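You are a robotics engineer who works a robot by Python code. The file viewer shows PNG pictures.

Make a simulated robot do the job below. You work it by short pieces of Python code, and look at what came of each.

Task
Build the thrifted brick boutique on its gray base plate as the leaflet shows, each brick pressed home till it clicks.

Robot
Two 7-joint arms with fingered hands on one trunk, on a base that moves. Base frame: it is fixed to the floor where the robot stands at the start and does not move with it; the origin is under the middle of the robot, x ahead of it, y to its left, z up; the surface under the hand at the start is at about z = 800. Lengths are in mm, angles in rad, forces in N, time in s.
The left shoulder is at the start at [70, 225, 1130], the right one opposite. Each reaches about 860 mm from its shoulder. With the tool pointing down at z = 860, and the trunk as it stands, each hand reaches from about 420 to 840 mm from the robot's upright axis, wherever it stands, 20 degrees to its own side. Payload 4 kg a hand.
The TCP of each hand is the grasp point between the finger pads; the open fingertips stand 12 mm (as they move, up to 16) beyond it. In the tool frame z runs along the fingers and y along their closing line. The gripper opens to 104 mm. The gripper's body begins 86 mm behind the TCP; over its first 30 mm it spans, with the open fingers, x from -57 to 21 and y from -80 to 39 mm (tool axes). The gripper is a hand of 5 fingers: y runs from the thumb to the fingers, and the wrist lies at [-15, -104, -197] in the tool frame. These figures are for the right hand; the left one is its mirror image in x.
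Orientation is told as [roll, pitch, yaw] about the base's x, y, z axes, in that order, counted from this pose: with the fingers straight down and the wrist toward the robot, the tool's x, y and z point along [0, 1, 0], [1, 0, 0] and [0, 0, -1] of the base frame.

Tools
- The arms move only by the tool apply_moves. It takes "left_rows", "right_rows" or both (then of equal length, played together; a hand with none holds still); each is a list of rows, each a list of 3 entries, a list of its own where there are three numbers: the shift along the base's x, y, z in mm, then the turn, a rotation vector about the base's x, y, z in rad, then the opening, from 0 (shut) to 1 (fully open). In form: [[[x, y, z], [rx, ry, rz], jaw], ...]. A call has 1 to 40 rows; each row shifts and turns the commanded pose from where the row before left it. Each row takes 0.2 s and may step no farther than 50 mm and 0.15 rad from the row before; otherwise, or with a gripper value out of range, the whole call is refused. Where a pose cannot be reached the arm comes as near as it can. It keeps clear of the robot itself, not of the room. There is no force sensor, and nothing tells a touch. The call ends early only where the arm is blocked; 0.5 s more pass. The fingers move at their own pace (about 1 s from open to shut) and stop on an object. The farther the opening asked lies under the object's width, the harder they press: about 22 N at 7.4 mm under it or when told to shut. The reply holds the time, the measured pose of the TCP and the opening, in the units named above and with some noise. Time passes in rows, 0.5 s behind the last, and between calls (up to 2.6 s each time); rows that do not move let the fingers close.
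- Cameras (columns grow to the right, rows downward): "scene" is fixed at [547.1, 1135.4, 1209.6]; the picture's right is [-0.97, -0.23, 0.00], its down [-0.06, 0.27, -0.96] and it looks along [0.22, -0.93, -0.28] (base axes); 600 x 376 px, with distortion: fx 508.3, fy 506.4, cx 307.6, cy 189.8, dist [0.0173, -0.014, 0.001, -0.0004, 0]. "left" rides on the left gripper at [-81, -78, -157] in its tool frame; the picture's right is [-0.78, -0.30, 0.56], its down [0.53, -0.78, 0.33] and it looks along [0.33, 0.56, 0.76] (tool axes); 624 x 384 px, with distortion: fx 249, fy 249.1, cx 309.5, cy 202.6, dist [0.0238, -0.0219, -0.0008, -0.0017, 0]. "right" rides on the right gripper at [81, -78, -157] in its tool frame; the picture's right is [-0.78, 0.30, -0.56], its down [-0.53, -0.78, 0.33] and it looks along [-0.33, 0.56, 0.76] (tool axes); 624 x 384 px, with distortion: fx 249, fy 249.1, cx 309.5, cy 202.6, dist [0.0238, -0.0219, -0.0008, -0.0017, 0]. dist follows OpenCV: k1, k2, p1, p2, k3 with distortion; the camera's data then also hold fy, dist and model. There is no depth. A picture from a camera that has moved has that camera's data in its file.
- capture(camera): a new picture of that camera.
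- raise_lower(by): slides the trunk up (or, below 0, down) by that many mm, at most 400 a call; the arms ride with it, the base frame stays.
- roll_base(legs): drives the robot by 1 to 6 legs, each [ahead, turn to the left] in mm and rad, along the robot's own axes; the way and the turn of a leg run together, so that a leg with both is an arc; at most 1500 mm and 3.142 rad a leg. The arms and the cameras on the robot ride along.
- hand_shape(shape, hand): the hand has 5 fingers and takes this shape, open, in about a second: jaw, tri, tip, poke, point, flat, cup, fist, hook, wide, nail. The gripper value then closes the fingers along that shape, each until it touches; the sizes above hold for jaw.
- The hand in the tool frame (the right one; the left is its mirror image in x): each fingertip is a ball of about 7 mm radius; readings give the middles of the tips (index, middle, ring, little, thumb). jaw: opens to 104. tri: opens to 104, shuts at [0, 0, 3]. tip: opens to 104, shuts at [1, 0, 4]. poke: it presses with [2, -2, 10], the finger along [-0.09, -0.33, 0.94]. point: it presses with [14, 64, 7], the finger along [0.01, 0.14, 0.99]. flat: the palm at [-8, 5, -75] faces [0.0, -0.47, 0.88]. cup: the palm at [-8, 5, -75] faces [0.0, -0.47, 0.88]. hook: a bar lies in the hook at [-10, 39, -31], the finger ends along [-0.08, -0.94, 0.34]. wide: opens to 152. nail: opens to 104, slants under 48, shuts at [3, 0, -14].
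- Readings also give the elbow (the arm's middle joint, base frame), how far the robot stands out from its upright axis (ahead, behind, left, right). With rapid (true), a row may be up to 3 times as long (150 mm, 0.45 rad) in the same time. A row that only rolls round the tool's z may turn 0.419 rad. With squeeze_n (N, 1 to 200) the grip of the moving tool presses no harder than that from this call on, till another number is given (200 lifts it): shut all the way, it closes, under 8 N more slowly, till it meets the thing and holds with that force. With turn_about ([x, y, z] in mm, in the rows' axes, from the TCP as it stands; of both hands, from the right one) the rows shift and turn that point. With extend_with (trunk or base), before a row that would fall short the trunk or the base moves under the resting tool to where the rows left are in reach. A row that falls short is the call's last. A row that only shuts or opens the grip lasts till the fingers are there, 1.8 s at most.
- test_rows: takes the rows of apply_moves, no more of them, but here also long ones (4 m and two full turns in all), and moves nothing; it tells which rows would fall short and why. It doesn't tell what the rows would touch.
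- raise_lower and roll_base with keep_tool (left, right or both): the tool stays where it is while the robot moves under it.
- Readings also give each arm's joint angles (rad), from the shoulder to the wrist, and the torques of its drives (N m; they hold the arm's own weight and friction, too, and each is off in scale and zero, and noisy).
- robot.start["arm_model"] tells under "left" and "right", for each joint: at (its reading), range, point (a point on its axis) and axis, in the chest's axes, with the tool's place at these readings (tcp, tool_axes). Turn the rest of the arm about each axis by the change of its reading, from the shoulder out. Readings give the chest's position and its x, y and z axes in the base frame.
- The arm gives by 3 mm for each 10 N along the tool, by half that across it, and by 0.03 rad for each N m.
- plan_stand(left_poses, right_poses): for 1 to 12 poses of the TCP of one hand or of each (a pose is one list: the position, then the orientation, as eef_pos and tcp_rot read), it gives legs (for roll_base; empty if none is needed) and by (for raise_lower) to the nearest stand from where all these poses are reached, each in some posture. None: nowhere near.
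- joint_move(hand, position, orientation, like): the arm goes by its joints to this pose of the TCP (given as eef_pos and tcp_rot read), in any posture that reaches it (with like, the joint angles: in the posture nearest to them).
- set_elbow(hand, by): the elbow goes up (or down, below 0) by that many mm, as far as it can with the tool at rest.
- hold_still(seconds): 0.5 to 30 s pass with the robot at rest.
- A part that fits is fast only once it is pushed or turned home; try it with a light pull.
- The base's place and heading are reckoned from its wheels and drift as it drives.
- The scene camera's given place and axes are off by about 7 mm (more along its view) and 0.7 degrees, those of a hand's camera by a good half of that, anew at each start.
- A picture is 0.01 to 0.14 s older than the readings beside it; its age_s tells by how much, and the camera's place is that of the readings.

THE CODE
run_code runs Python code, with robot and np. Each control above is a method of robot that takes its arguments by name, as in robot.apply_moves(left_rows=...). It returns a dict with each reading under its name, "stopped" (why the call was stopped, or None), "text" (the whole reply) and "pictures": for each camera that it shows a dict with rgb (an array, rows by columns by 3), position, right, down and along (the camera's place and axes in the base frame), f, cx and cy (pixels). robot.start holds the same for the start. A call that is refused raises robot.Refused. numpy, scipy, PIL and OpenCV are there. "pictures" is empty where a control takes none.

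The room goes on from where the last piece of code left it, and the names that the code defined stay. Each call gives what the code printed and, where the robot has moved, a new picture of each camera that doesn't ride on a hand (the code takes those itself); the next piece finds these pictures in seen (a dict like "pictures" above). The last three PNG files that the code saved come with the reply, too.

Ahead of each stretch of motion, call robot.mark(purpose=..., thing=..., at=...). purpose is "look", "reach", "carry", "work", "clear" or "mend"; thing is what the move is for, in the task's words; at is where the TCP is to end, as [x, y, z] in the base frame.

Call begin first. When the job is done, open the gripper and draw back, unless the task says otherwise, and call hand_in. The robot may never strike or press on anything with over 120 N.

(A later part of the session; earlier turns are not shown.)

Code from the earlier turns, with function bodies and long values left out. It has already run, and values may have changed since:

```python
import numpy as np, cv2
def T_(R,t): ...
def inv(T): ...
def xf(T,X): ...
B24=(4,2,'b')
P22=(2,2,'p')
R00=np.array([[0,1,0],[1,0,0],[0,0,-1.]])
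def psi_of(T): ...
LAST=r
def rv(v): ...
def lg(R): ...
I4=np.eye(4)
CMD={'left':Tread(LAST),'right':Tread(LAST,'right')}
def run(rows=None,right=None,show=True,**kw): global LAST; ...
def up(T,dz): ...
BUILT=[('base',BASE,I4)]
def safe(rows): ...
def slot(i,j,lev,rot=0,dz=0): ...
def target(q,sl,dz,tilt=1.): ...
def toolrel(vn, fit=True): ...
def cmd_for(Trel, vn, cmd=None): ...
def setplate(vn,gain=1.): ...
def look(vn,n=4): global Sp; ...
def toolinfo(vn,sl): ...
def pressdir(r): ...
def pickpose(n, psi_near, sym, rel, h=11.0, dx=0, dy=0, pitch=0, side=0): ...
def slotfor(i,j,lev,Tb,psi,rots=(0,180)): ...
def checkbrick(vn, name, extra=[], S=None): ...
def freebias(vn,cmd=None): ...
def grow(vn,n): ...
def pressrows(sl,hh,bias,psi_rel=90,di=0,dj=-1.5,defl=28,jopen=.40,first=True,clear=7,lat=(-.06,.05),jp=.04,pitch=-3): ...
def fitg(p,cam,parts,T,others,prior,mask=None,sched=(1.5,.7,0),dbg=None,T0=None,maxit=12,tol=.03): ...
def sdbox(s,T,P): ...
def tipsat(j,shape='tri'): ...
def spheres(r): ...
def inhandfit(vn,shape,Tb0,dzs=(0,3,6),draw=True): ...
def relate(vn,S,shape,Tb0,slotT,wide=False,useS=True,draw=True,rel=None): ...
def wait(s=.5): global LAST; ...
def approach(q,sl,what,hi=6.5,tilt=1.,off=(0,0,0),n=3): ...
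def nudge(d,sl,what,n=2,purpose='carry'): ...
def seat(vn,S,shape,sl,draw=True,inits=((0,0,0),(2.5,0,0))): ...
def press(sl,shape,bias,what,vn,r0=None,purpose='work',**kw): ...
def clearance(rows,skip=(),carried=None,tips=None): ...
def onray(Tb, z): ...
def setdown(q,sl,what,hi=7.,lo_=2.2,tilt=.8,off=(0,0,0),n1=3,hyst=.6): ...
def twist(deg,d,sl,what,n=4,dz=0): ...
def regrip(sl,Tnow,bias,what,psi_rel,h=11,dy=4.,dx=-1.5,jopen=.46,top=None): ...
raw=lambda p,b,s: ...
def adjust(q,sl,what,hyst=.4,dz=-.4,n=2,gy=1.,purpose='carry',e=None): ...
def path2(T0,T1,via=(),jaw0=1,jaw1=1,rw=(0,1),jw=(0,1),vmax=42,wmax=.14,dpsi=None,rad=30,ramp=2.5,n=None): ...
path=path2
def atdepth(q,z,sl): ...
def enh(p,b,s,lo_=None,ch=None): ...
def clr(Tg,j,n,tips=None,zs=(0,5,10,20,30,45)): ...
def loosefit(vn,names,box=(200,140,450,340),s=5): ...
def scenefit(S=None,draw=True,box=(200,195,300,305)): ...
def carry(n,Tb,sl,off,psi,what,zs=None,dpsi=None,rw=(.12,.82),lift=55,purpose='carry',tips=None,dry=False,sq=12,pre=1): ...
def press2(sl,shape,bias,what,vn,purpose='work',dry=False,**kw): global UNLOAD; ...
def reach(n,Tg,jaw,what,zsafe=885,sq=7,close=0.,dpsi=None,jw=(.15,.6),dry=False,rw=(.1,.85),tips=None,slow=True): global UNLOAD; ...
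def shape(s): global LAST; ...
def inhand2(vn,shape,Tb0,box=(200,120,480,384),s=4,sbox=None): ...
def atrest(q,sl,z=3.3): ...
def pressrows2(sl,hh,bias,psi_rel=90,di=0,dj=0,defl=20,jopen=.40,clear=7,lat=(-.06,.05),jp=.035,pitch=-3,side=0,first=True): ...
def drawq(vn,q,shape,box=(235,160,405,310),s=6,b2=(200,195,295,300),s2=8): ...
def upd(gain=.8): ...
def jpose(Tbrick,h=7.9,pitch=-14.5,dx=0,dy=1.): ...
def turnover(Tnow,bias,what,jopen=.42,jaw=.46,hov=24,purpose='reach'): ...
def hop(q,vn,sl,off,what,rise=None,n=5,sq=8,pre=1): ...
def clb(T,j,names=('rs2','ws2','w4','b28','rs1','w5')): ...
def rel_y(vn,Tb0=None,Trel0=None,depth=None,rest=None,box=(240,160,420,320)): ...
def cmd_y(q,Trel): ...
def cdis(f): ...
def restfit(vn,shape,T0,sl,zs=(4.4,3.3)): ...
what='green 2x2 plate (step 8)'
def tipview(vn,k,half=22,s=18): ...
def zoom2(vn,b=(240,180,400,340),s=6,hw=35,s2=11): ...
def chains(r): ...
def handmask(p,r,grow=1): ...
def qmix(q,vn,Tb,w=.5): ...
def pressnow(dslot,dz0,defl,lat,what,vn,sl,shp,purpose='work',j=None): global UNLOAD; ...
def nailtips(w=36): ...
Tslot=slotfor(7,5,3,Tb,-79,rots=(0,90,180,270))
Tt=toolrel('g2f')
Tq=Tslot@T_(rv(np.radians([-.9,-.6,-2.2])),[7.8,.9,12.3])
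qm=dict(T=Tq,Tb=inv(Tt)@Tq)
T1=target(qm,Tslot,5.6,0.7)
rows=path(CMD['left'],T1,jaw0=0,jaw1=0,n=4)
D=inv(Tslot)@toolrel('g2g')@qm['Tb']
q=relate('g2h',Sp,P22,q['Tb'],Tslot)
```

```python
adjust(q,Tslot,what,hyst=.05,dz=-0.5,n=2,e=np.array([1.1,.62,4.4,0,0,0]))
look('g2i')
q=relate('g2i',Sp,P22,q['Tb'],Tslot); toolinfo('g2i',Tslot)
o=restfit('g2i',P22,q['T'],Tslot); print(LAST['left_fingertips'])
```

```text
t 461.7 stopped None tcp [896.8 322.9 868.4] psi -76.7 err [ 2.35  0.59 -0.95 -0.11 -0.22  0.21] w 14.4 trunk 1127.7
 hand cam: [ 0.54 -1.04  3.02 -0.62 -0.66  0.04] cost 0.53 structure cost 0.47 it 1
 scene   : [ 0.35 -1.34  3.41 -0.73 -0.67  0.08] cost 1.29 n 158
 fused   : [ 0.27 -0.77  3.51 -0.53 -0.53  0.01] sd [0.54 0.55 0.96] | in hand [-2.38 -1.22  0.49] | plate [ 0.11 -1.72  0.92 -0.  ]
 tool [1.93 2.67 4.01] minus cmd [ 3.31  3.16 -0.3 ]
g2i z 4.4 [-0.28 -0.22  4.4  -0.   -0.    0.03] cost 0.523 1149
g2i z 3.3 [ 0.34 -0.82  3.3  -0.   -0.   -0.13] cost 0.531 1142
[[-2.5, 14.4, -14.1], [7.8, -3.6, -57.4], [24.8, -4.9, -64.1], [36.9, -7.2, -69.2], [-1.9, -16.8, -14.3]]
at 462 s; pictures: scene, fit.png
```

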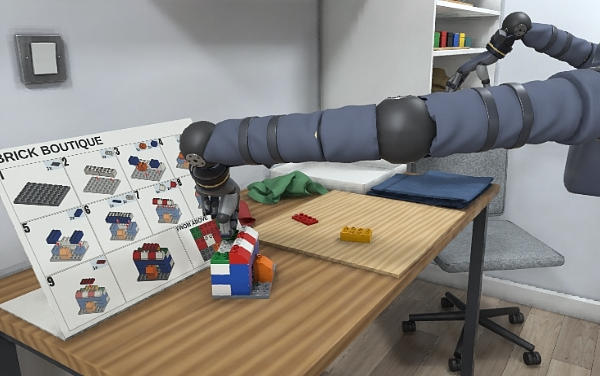

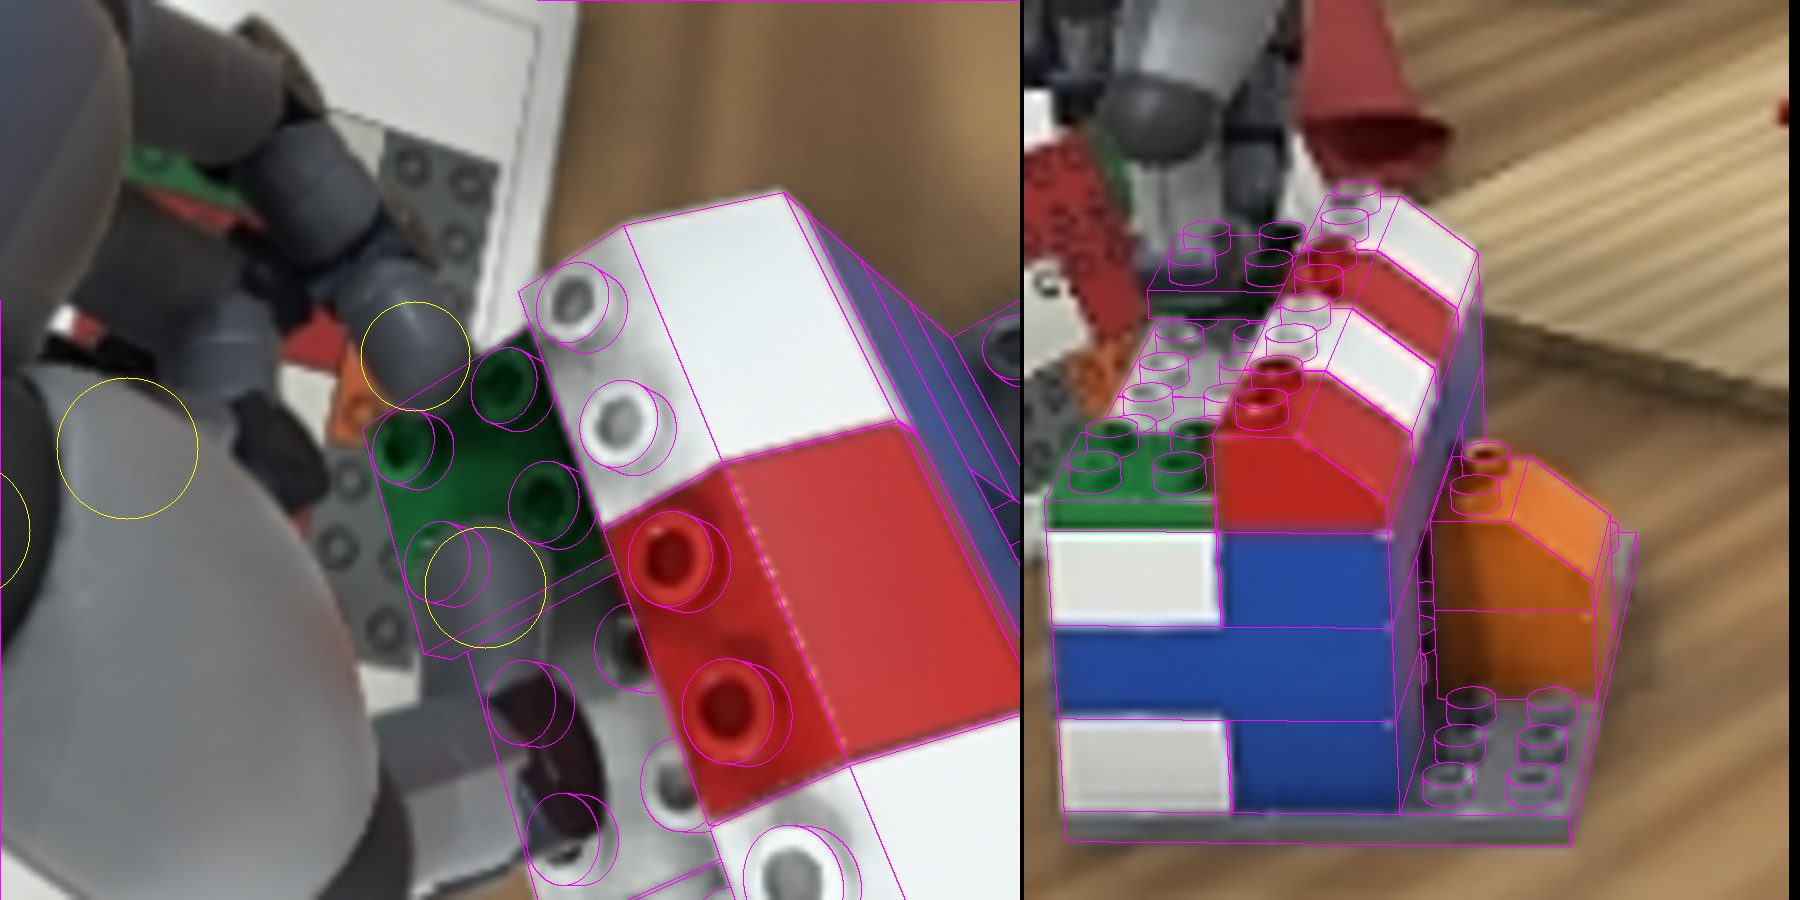

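```python
S0slot=slot(7,5,3,0)
Tt=toolrel('g2i')
Tr=T_(R00@rv([np.radians(-1),0,0]) if False else Tt[:3,:3],S0slot[:3,3]+[1.3,3.2,12.3])
T1=cmd_for(Tr,'g2i')
rows=[[[0,0,0],[0,0,0],.22]]+path(CMD['left'],up(CMD['left'],4),jaw0=.22,jaw1=.22,n=1)+path(up(CMD['left'],4),T1,jaw0=.22,jaw1=.22,n=2)
safe(rows); robot.mark(purpose='reach',thing=what,at=T1[:3,3].tolist()); r=run(rows,squeeze_n=12)
look('g2j')
q=relate('g2j',Sp,P22,None,Tslot,rel=[up(Tslot,3.3)]); toolinfo('g2j',S0slot)
o=restfit('g2j',P22,q['T'],Tslot)
print('tips slot',xf(inv(S0slot)@toolrel('g2j'),np.array(LAST['left_fingertips'])[[0,4]]).round(1).tolist())
```

```text
t 463.6 stopped None tcp [896.3 324.6 878.3] psi -76.7 err [ 1.47  1.56  0.66 -0.08 -0.33  0.21] w 23.7 trunk 1127.7
 hand cam: [ 0.08  0.06  3.64  2.68 -1.48  0.58] cost 0.58 structure cost 0.46 it 1
 scene   : [-0.32 -0.33  3.88  2.64 -1.91  0.58] cost 1.29 n 215
 fused   : [-0.17  0.32  4.12  2.89 -1.55  0.62] sd [0.41 0.48 0.76] | in hand [-1.95 -1.68  8.97] | plate [ 0.53 -2.4   0.84 -0.1 ]
 tool [ 1.23  1.81 13.11] minus cmd [1.93 2.94 0.51]
g2j z 4.4 [-0.63  0.29  4.4   0.   -0.    0.57] cost 0.612 1291
g2j z 3.3 [-0.01 -0.27  3.3   0.   -0.    0.4 ] cost 0.609 1284
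tips slot [[20.2, 0.4, 26.5], [-18.4, -0.7, 28.1]]
at 464 s; pictures: scene, fit.png
```

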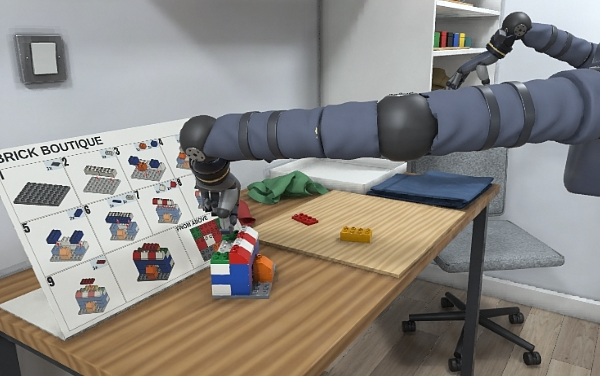

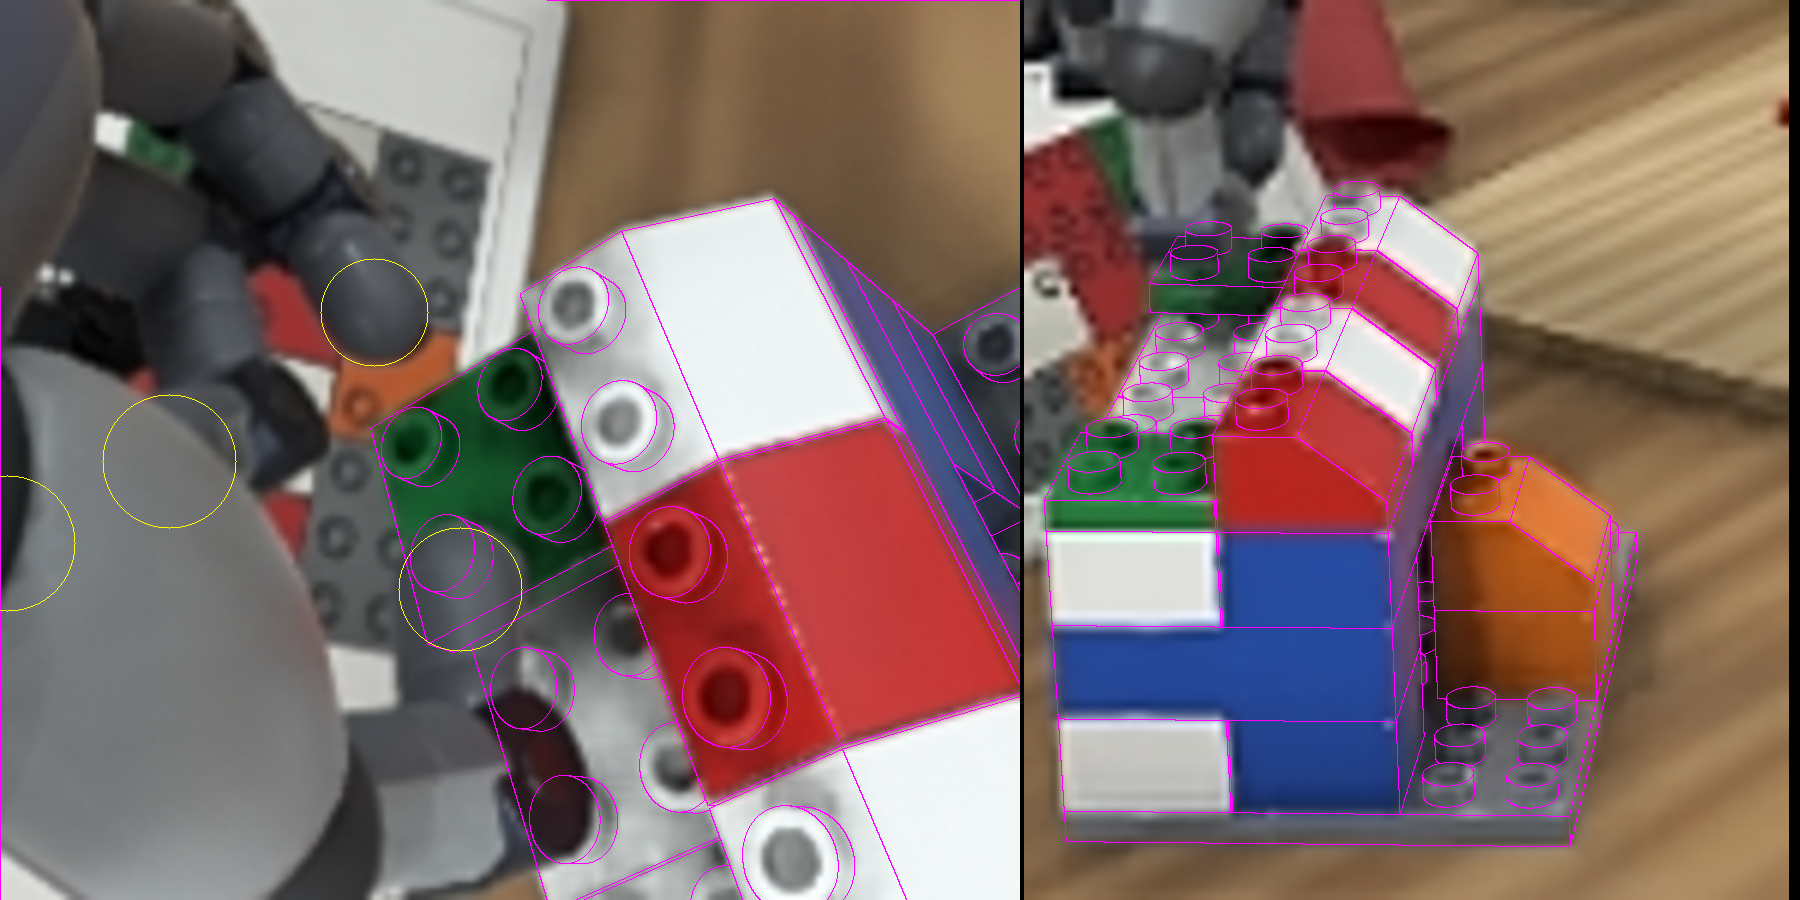

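```python
robot.mark(purpose='work',thing=what,at=CMD['left'][:3,3].tolist())
r=run([[[0,0,0],[0,0,0],0.]],squeeze_n=200)
e=pressnow([0.9,0.7],3.2,21,(-.04,.12),what,'g2k',S0slot,P22)
zoom2('g2k',b=(250,190,400,330))
```

```text
t 465.3 stopped None tcp [896.3 324.5 878. ] psi -76.7 err [ 1.47  1.46  0.36 -0.11 -0.22  0.21] w 0.1 trunk 1127.8
t 466.8 stopped None tcp [896.9 324.1 866.3] psi -76.3 err [ 2.03 -0.73 16.86 -0.91 -1.06  0.56] w 0.1 trunk 1128.2
 tips [[-4.9, 1.8, -14.5], [8.7, -1.7, -57.3]] [-2.0, -7.0, -16.9] force [-2.17  1.15 27.04]
 seat (hand cam): z -0.67 tilt 0.8 2.5 corners [-0.21  0.23 -1.56 -1.12] cost 0.77 n 399 structure 0.45 plate [ 0.1  -0.46 -0.51 -0.02]
 seat (scene)   : z -0.90 tilt 0.8 2.4 n 162
 tool [1.8  2.35 1.35] minus cmd [ 2.54  0.71 16.95]
at 467 s; pictures: scene, fit.png, z.png
```

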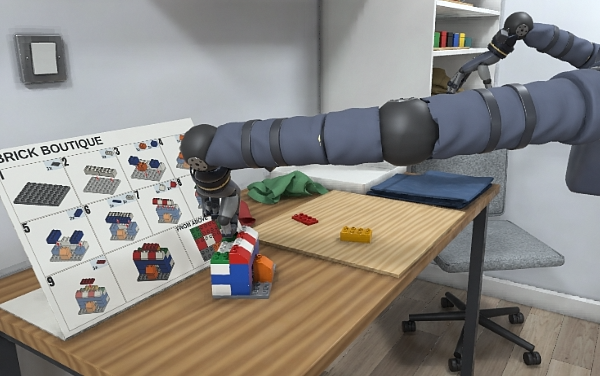

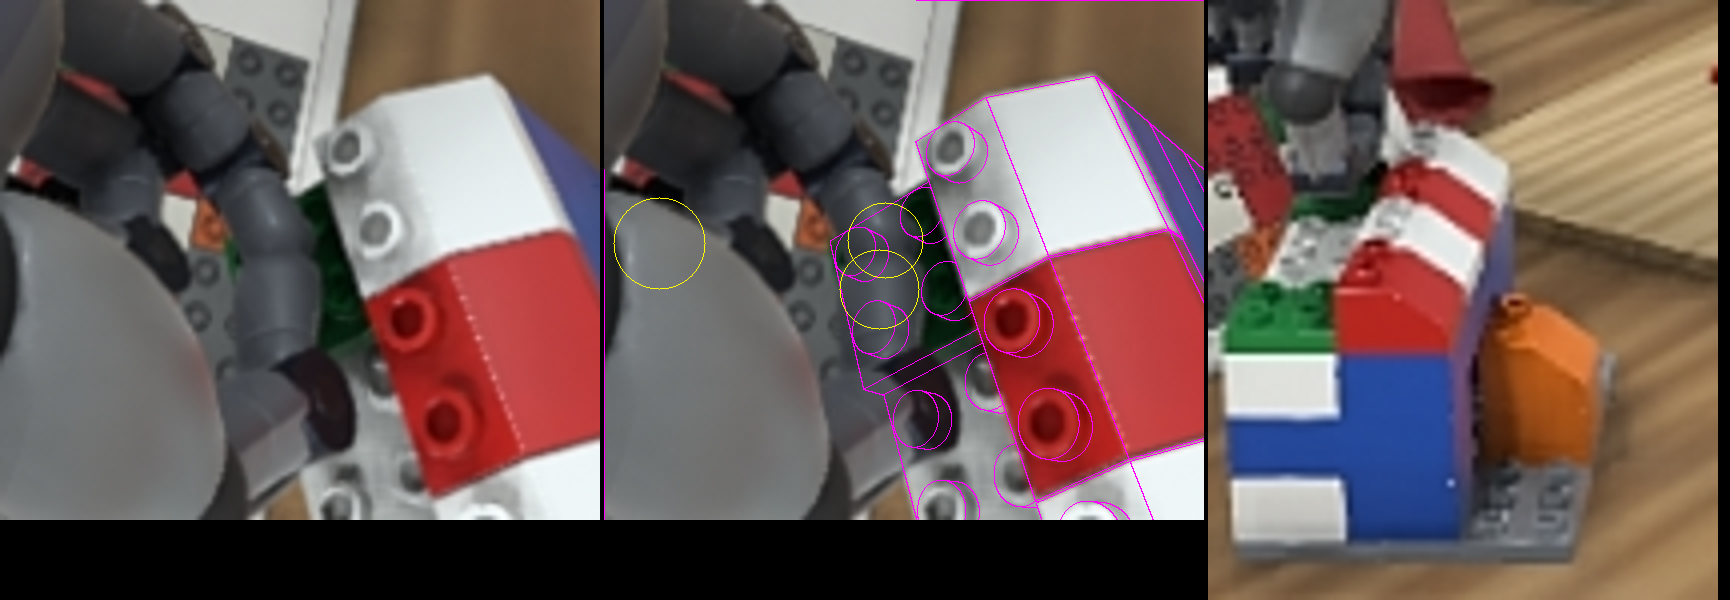

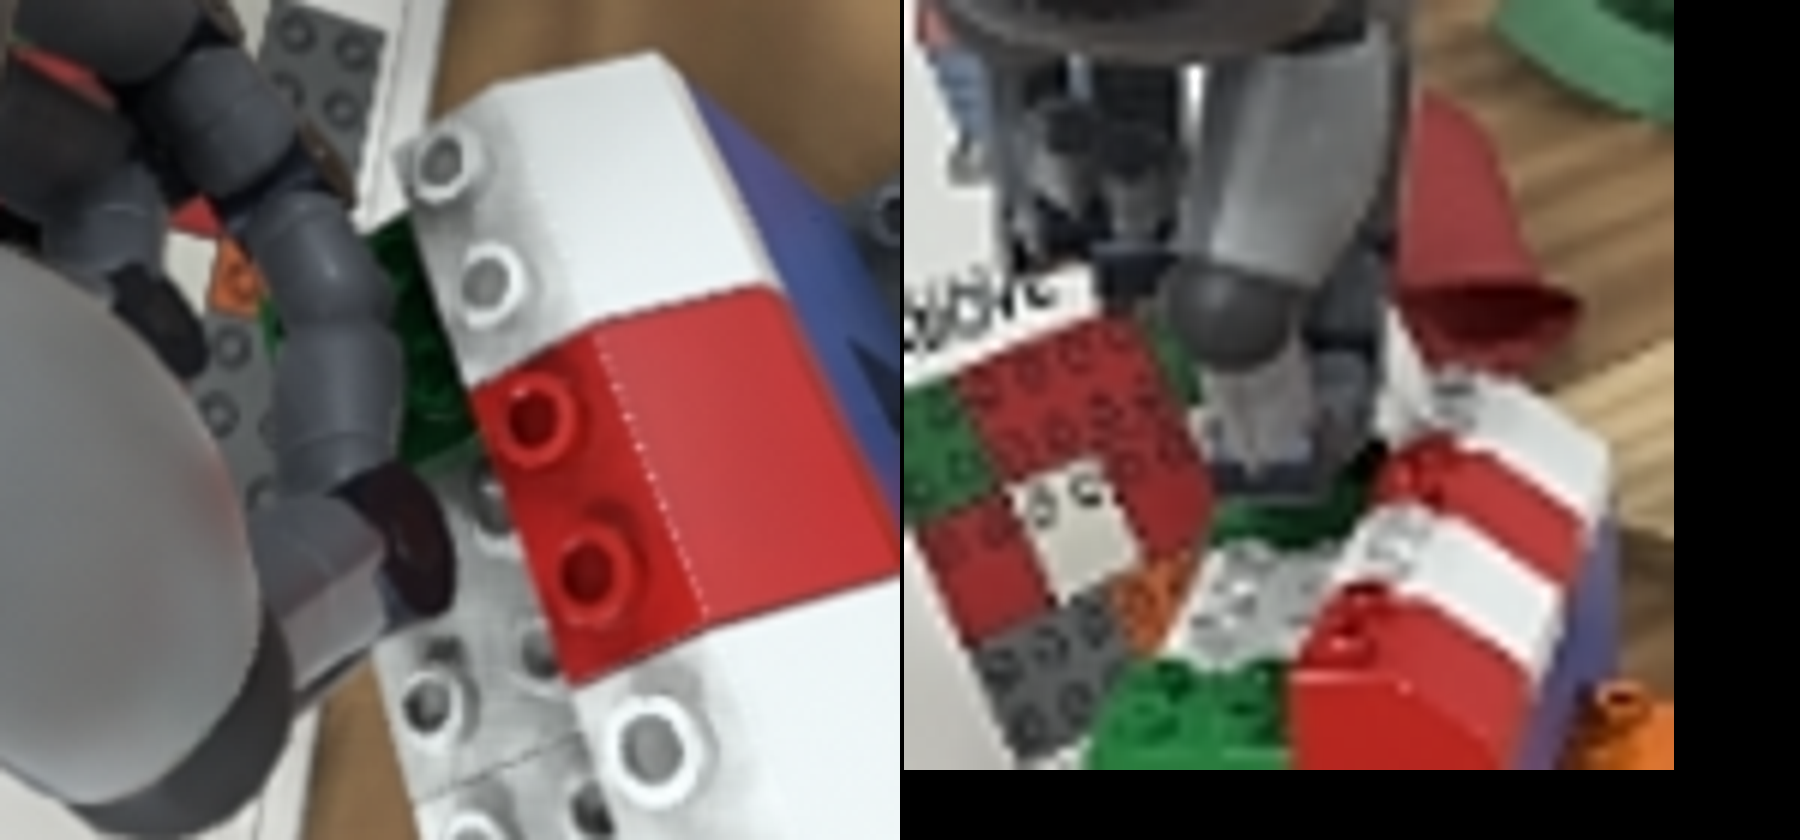

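```python
BUILT.append(('g2',P22,S0slot)); setplate('g2k',.6)
what='yellow 2x4 brick (step 8)'
BP=np.array([4.0,0.5,0.3])
Tg=pickpose('y',0,180,0,h=44,dx=-1.5)
print(Tg.round(1),psi_of(Tg))
r=reach('y',Tg,1.0,what,zsafe=935,close=None,slow=False,sq=7,jw=(.4,1),rw=(.25,.97),tips=nailtips())
shape('tri')
look('ya')
o=loosefit('ya',['y'],box=(200,120,480,384),s=4)
print(np.degrees(lg(o['y'][:3,:3]@np.array([[0,1,0],[1,0,0],[0,0,-1]]).T)), o['y'].round(2))
```

```text
[[  0.    1.    0.  689.4]
 [  1.   -0.    0.  135.8]
 [  0.    0.   -1.  857.1]
 [  0.    0.    0.    1. ]] -1.0030973199108886
 clearance {'leaflet': 49.0, 'built w5': 14.0, 'built w4': 11.3, 'built ws2': 5.4, 'built rs2': 5.3, 'built ws1': 7.4}
t 470.9 stopped None tcp [687.5 135.4 855.2] psi -0.5 err [ 2.08  0.09 -1.56  0.46 -0.01  0.54] w 91.7 trunk 1129.7
18 rows; tips [[-0.6, 58.4, 1.9], [8.5, -3.3, -46.6], [24.0, -7.0, -55.1], [35.9, -8.1, -61.7], [-0.8, -59.3, 1.6]]
t 471.9 None w 98.7 [[-9.6, 58.6, 1.4], [10.6, 53.7, 4.4], [24.0, -7.0, -55.1], [35.9, -8.1, -61.7], [-0.8, -59.3, 1.6]]
y in tool [ 1.43 -0.44 46.85] vs map [-1.26  1.26 -0.84  0.06 -0.19 -0.38] cost 0.63 n 3947
[-0.3  -0.56  0.75] [[-0.01  1.    0.01  1.43]
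 [ 1.    0.01 -0.01 -0.44]
 [-0.01  0.01 -1.   46.85]
 [ 0.    0.    0.    1.  ]]
at 472 s; pictures: scene, fit.png
```

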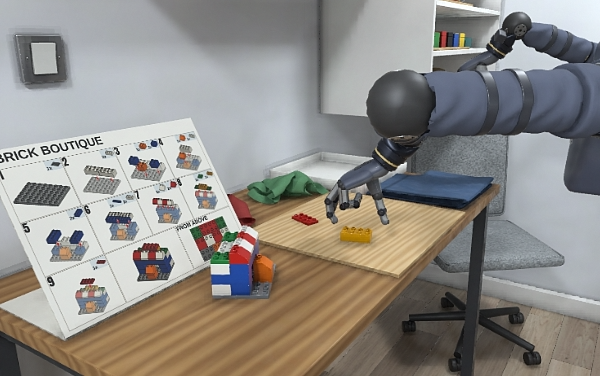

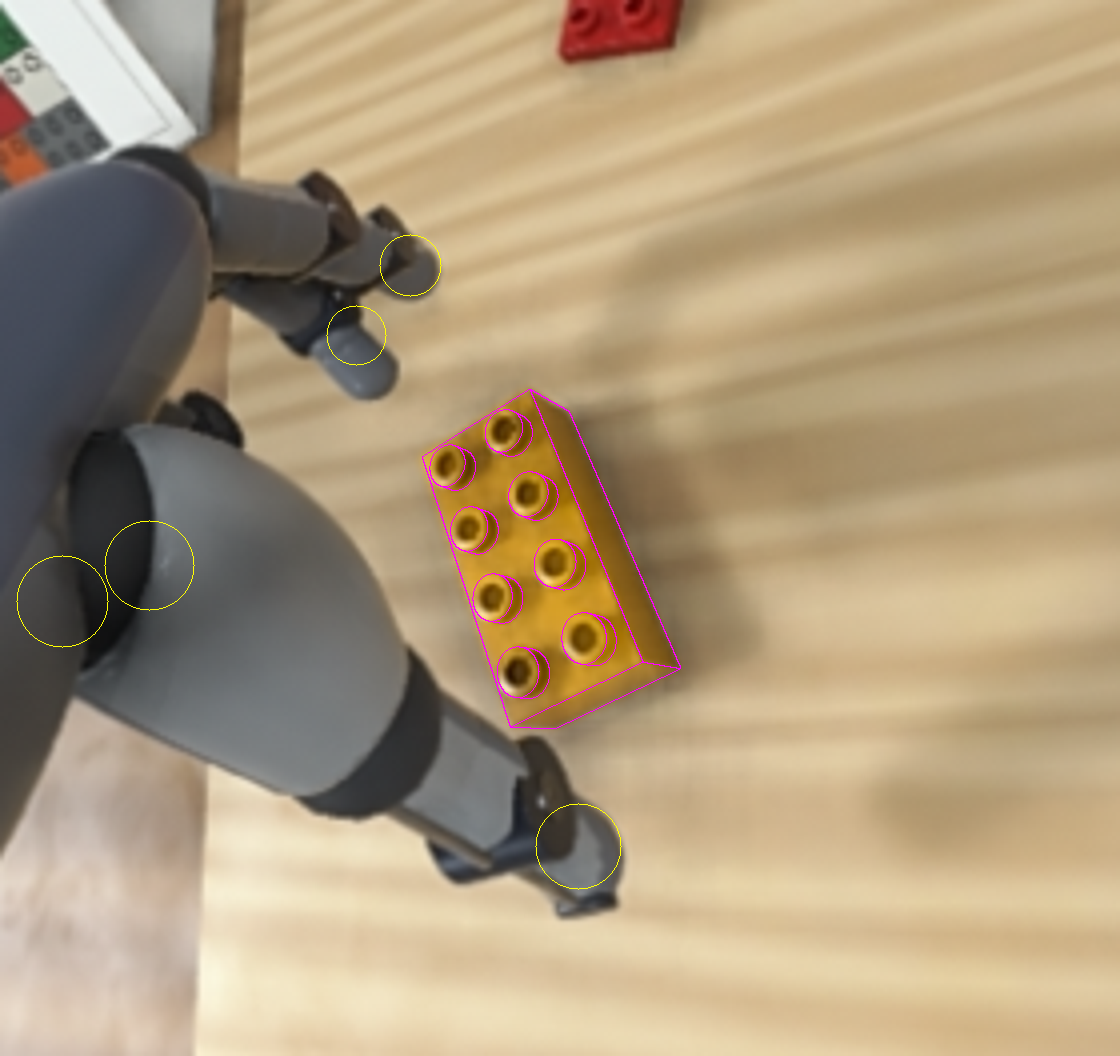

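```python
d=CMD['left'][:3,:3]@np.array([2.7,0,25.6])
T1=CMD['left'].copy(); T1[:3,3]+=d
rows=path(CMD['left'],up(T1,4),jaw0=1,jaw1=.76,n=3)+path(up(T1,4),T1,jaw0=.76,jaw1=.76,n=1)+[[[0,0,0],[0,0,0],0.]]
safe(rows); robot.mark(purpose='reach',thing=what,at=T1[:3,3].tolist())
r=run(rows,squeeze_n=7); print(r['left_fingertips'])
look('yb')
o=loosefit('yb',['y'],box=(200,120,480,384),s=4); Tb=o['y'].copy()
print('tips in brick frame',xf(inv(Tb),np.array(r['left_fingertips'])[[0,1,4]]).round(1).tolist())
```

```text
t 474.5 stopped None tcp [686.9 139.  829.4] psi -0.5 err [ 1.43  0.99 -1.76  0.75  0.11  0.54] w 58.5 trunk 1129.7
[[-7.6, 36.6, 3.5], [9.4, 38.3, 4.6], [24.7, -7.0, -58.9], [35.7, -8.1, -64.5], [0.3, -36.9, 2.7]]
y in tool [-1.49  0.53 20.08] vs map [-0.63  2.64  1.01  0.46 -0.36 -0.39] cost 0.48 n 3883
tips in brick frame [[36.3, -5.7, 16.3], [37.7, 11.3, 15.2], [-37.3, 1.2, 17.7]]
at 474 s; pictures: scene, fit.png
```

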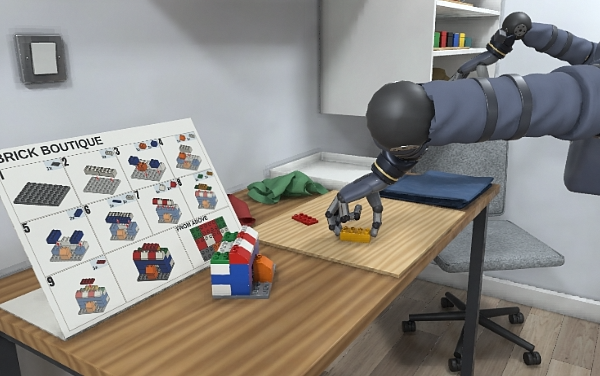

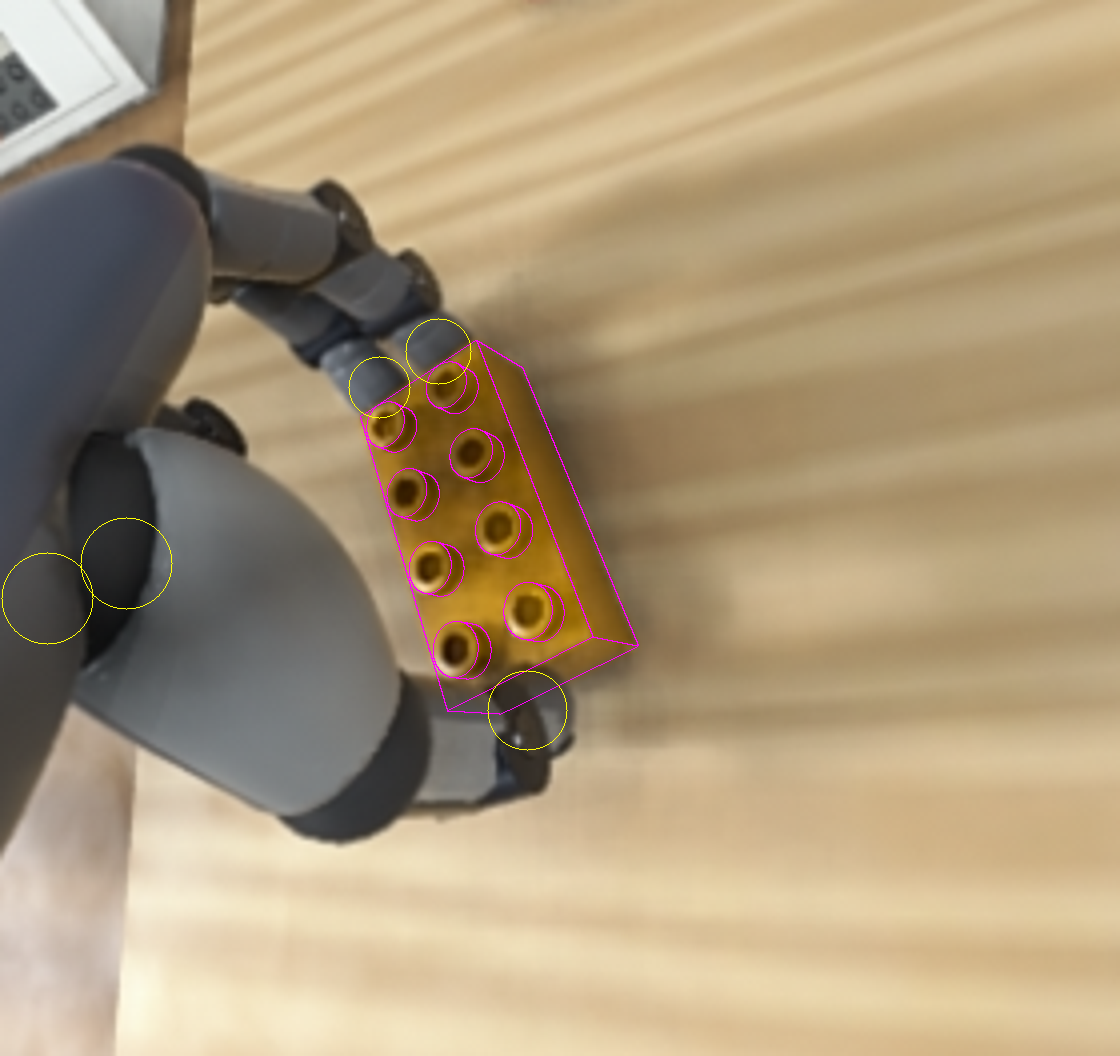

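```python
Tslot=slotfor(4,5,3,Tb,-78); print(Tslot.round(1)[:2])
BIAS=np.array([1.8,2.0,.3])
carry('y',Tb,Tslot,[0,6,14.5],-78,what,zs=950,sq=12,vmax=32,dry=True)
carry('y',Tb,Tslot,[0,6,14.5],-78,what,zs=950,sq=12,vmax=32)
look('yc')
q=relate('yc',Sp,B24,Tb,Tslot); toolinfo('yc',Tslot)
D=inv(Tslot)@toolrel('yc')@Tb; print('by Tb',D[:3,3].round(2),np.degrees(lg(D[:3,:3])).round(2))
```

```text
[[ 1.   0.   0.   0. ]
 [ 0.   1.   0.  31.8]]
 hover psi -77.1
 clearance {'leaflet': 71.5, 'built w5': 9.8, 'built w4': 9.8, 'built b28': 10.7, 'built ws2': 4.2, 'built rs1': 4.6, 'built rs2': 4.5, 'built ws1': 4.2, 'built g1': 4.1, 'built g2': 3.7}
 hover psi -77.1
 clearance {'leaflet': 71.5, 'built w5': 9.8, 'built w4': 9.8, 'built b28': 10.7, 'built ws2': 4.2, 'built rs1': 4.6, 'built rs2': 4.5, 'built ws1': 4.2, 'built g1': 4.1, 'built g2': 3.7}
t 479.2 stopped None tcp [890.7 377.4 899. ] psi -76.5 err [ 0.87  4.13 -0.33  0.27 -0.59  0.59] w 58.5 trunk 1129.7
22 rows; tips [[-9.3, 37.2, 3.9], [9.3, 37.3, 3.4], [25.4, -3.5, -65.8], [36.8, -4.9, -70.3], [0.6, -35.9, 3.0]]
 hand cam: [-2.73  6.33 14.99  1.16  0.61  0.8 ] cost 0.73 structure cost 0.41 it 2
 scene   : [-2.78  6.57 13.63  2.15  3.44  1.16] cost 1.40 n 416
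 fused   : [-2.44  6.71 14.17  1.37  1.02  0.83] sd [0.27 0.26 0.53] | in hand [-1.12  0.05 21.52] | plate [ 0.11 -1.54 -2.07 -0.09]
 tool [-2.36  7.45 35.71] minus cmd [1.44 3.94 1.42]
by Tb [-1.94  6.33 15.6 ] [ 0.78 -0.04  0.7 ]
at 479 s; pictures: scene, fit.png
```

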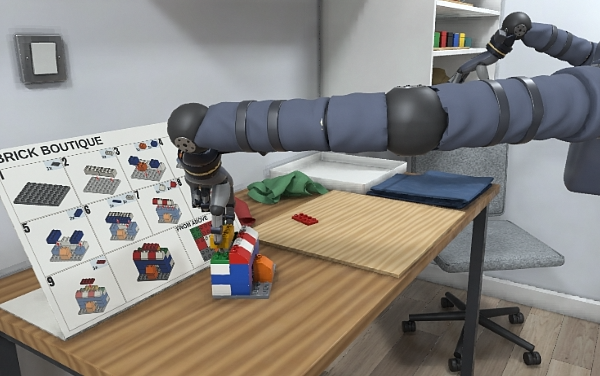

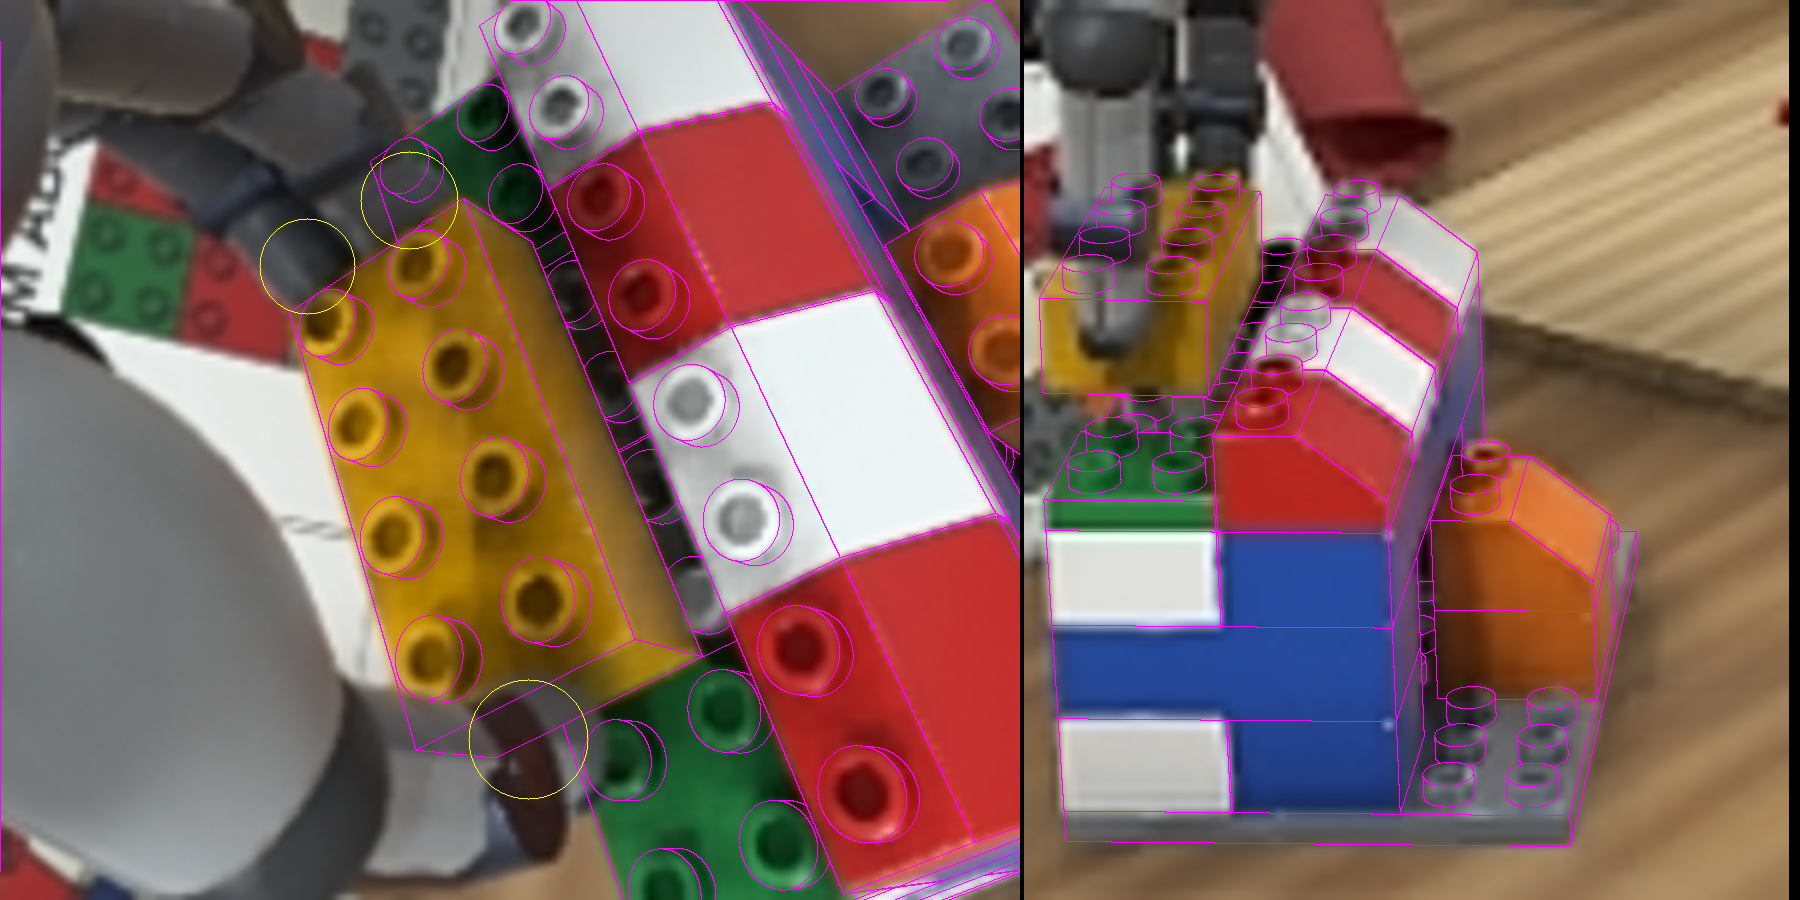

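```python
Tt=toolrel('yc'); Tq=Tslot@T_(rv(np.radians([1.1,.5,.8])),[-2.4,6.5,14.9]); qm=dict(T=Tq,Tb=inv(Tt)@Tq)
T1=target(qm,T_(I4[:3,:3],[0,0.5,0])@Tslot,8.3,0.9)
rows=path(CMD['left'],T1,jaw0=0,jaw1=0,n=4); safe(rows)
robot.mark(purpose='carry',thing=what,at=T1[:3,3].tolist()); r=run(rows)
look('yd')
q=relate('yd',Sp,B24,qm['Tb'],Tslot); toolinfo('yd',Tslot)
D=inv(Tslot)@toolrel('yd')@qm['Tb']; print('by Tb',D[:3,3].round(2),np.degrees(lg(D[:3,:3])).round(2))
```

```text
t 480.5 stopped None tcp [885.8 371.9 893.2] psi -77.3 err [ 1.01  2.01  0.49  0.01 -0.32  0.66] w 58.5 trunk 1129.7
 hand cam: [ 0.37 -0.61  7.94 -0.67  0.18  0.09] cost 0.77 structure cost 0.39 it 1
 scene   : [ 0.15  0.05  6.21 -1.34  0.2  -0.55] cost 1.28 n 364
 fused   : [ 0.86 -0.11  6.83 -0.67  0.07  0.04] sd [0.34 0.36 0.7 ] | in hand [-1.55 -0.19 20.96] | plate [-0.11 -0.83 -0.05  0.  ]
 tool [ 0.99  1.59 27.78] minus cmd [1.45 2.81 0.11]
by Tb [1.12 0.13 7.  ] [-0.31 -0.02 -0.15]
at 480 s; pictures: scene, fit.png
```

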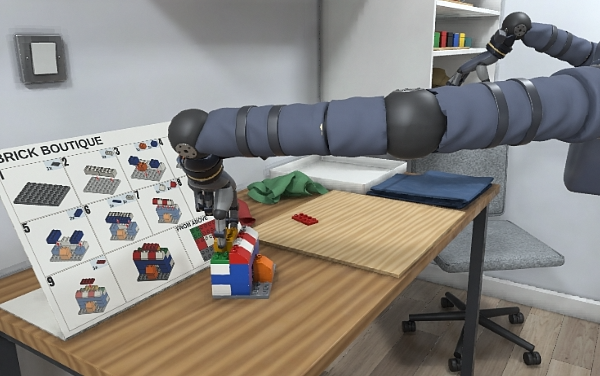

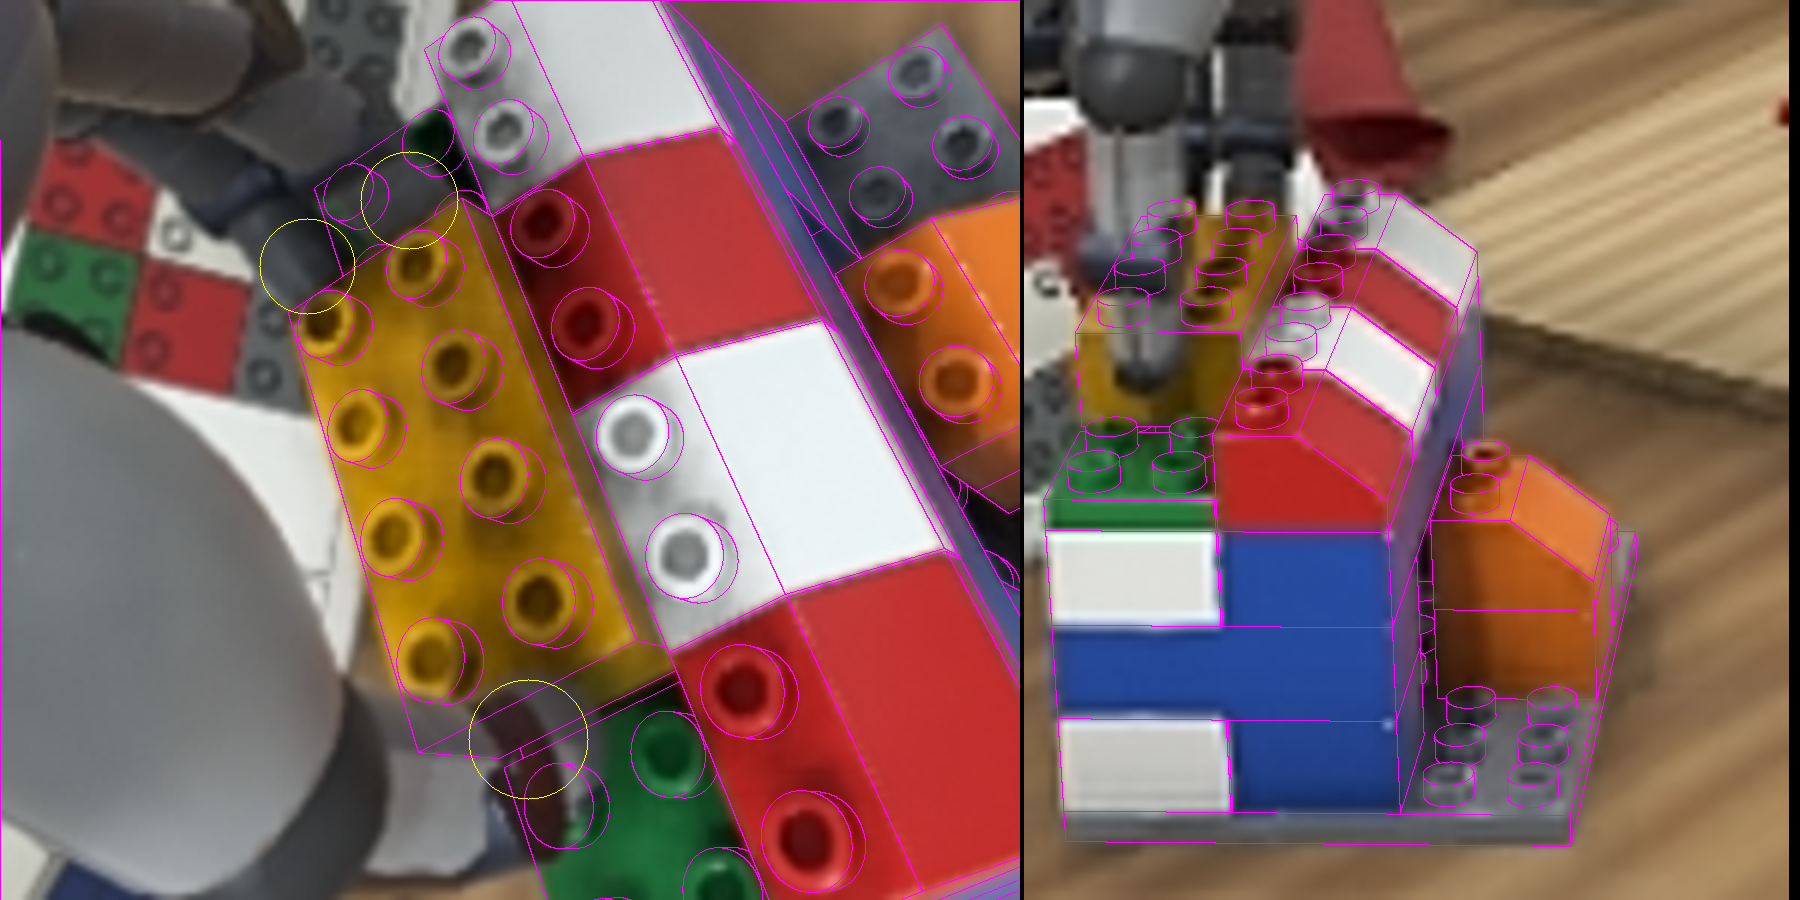

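```python
adjust(q,Tslot,what,hyst=.0,dz=-3.0,n=3,e=np.array([.55,-.05,6.9,0,0,0]))
look('ye')
q=relate('ye',Sp,B24,q['Tb'],Tslot); toolinfo('ye',Tslot)
D=inv(Tslot)@toolrel('ye')@qm['Tb']; print('by Tb',D[:3,3].round(2),np.degrees(lg(D[:3,:3])).round(2)); print(LAST['left_fingertips'])
```

```text
t 481.4 stopped None tcp [886.5 371.2 889.4] psi -77.3 err [ 1.78  0.76 -0.31  0.01 -0.32  0.66] w 58.5 trunk 1129.7
 hand cam: [-0.58 -0.58  5.38 -1.63  0.57  1.23] cost 0.80 structure cost 0.40 it 2
 scene   : [-0.81  0.44  4.01 -2.83 -0.46  1.06] cost 1.26 n 304
 fused   : [-0.03 -0.02  4.16 -1.7   0.36  1.18] sd [0.35 0.36 0.67] | in hand [-1.94 -0.47 20.83] | plate [ 0.3   0.41 -1.18 -0.08]
 tool [ 0.38  2.04 24.98] minus cmd [1.83 2.96 0.31]
by Tb [0.5  0.61 4.2 ] [-0.22  0.   -0.1 ]
[[-8.0, 36.3, 3.9], [9.3, 37.3, 3.4], [25.4, -3.5, -65.8], [36.8, -4.9, -70.3], [-1.1, -36.6, 2.8]]
at 481 s; pictures: scene, fit.png
```

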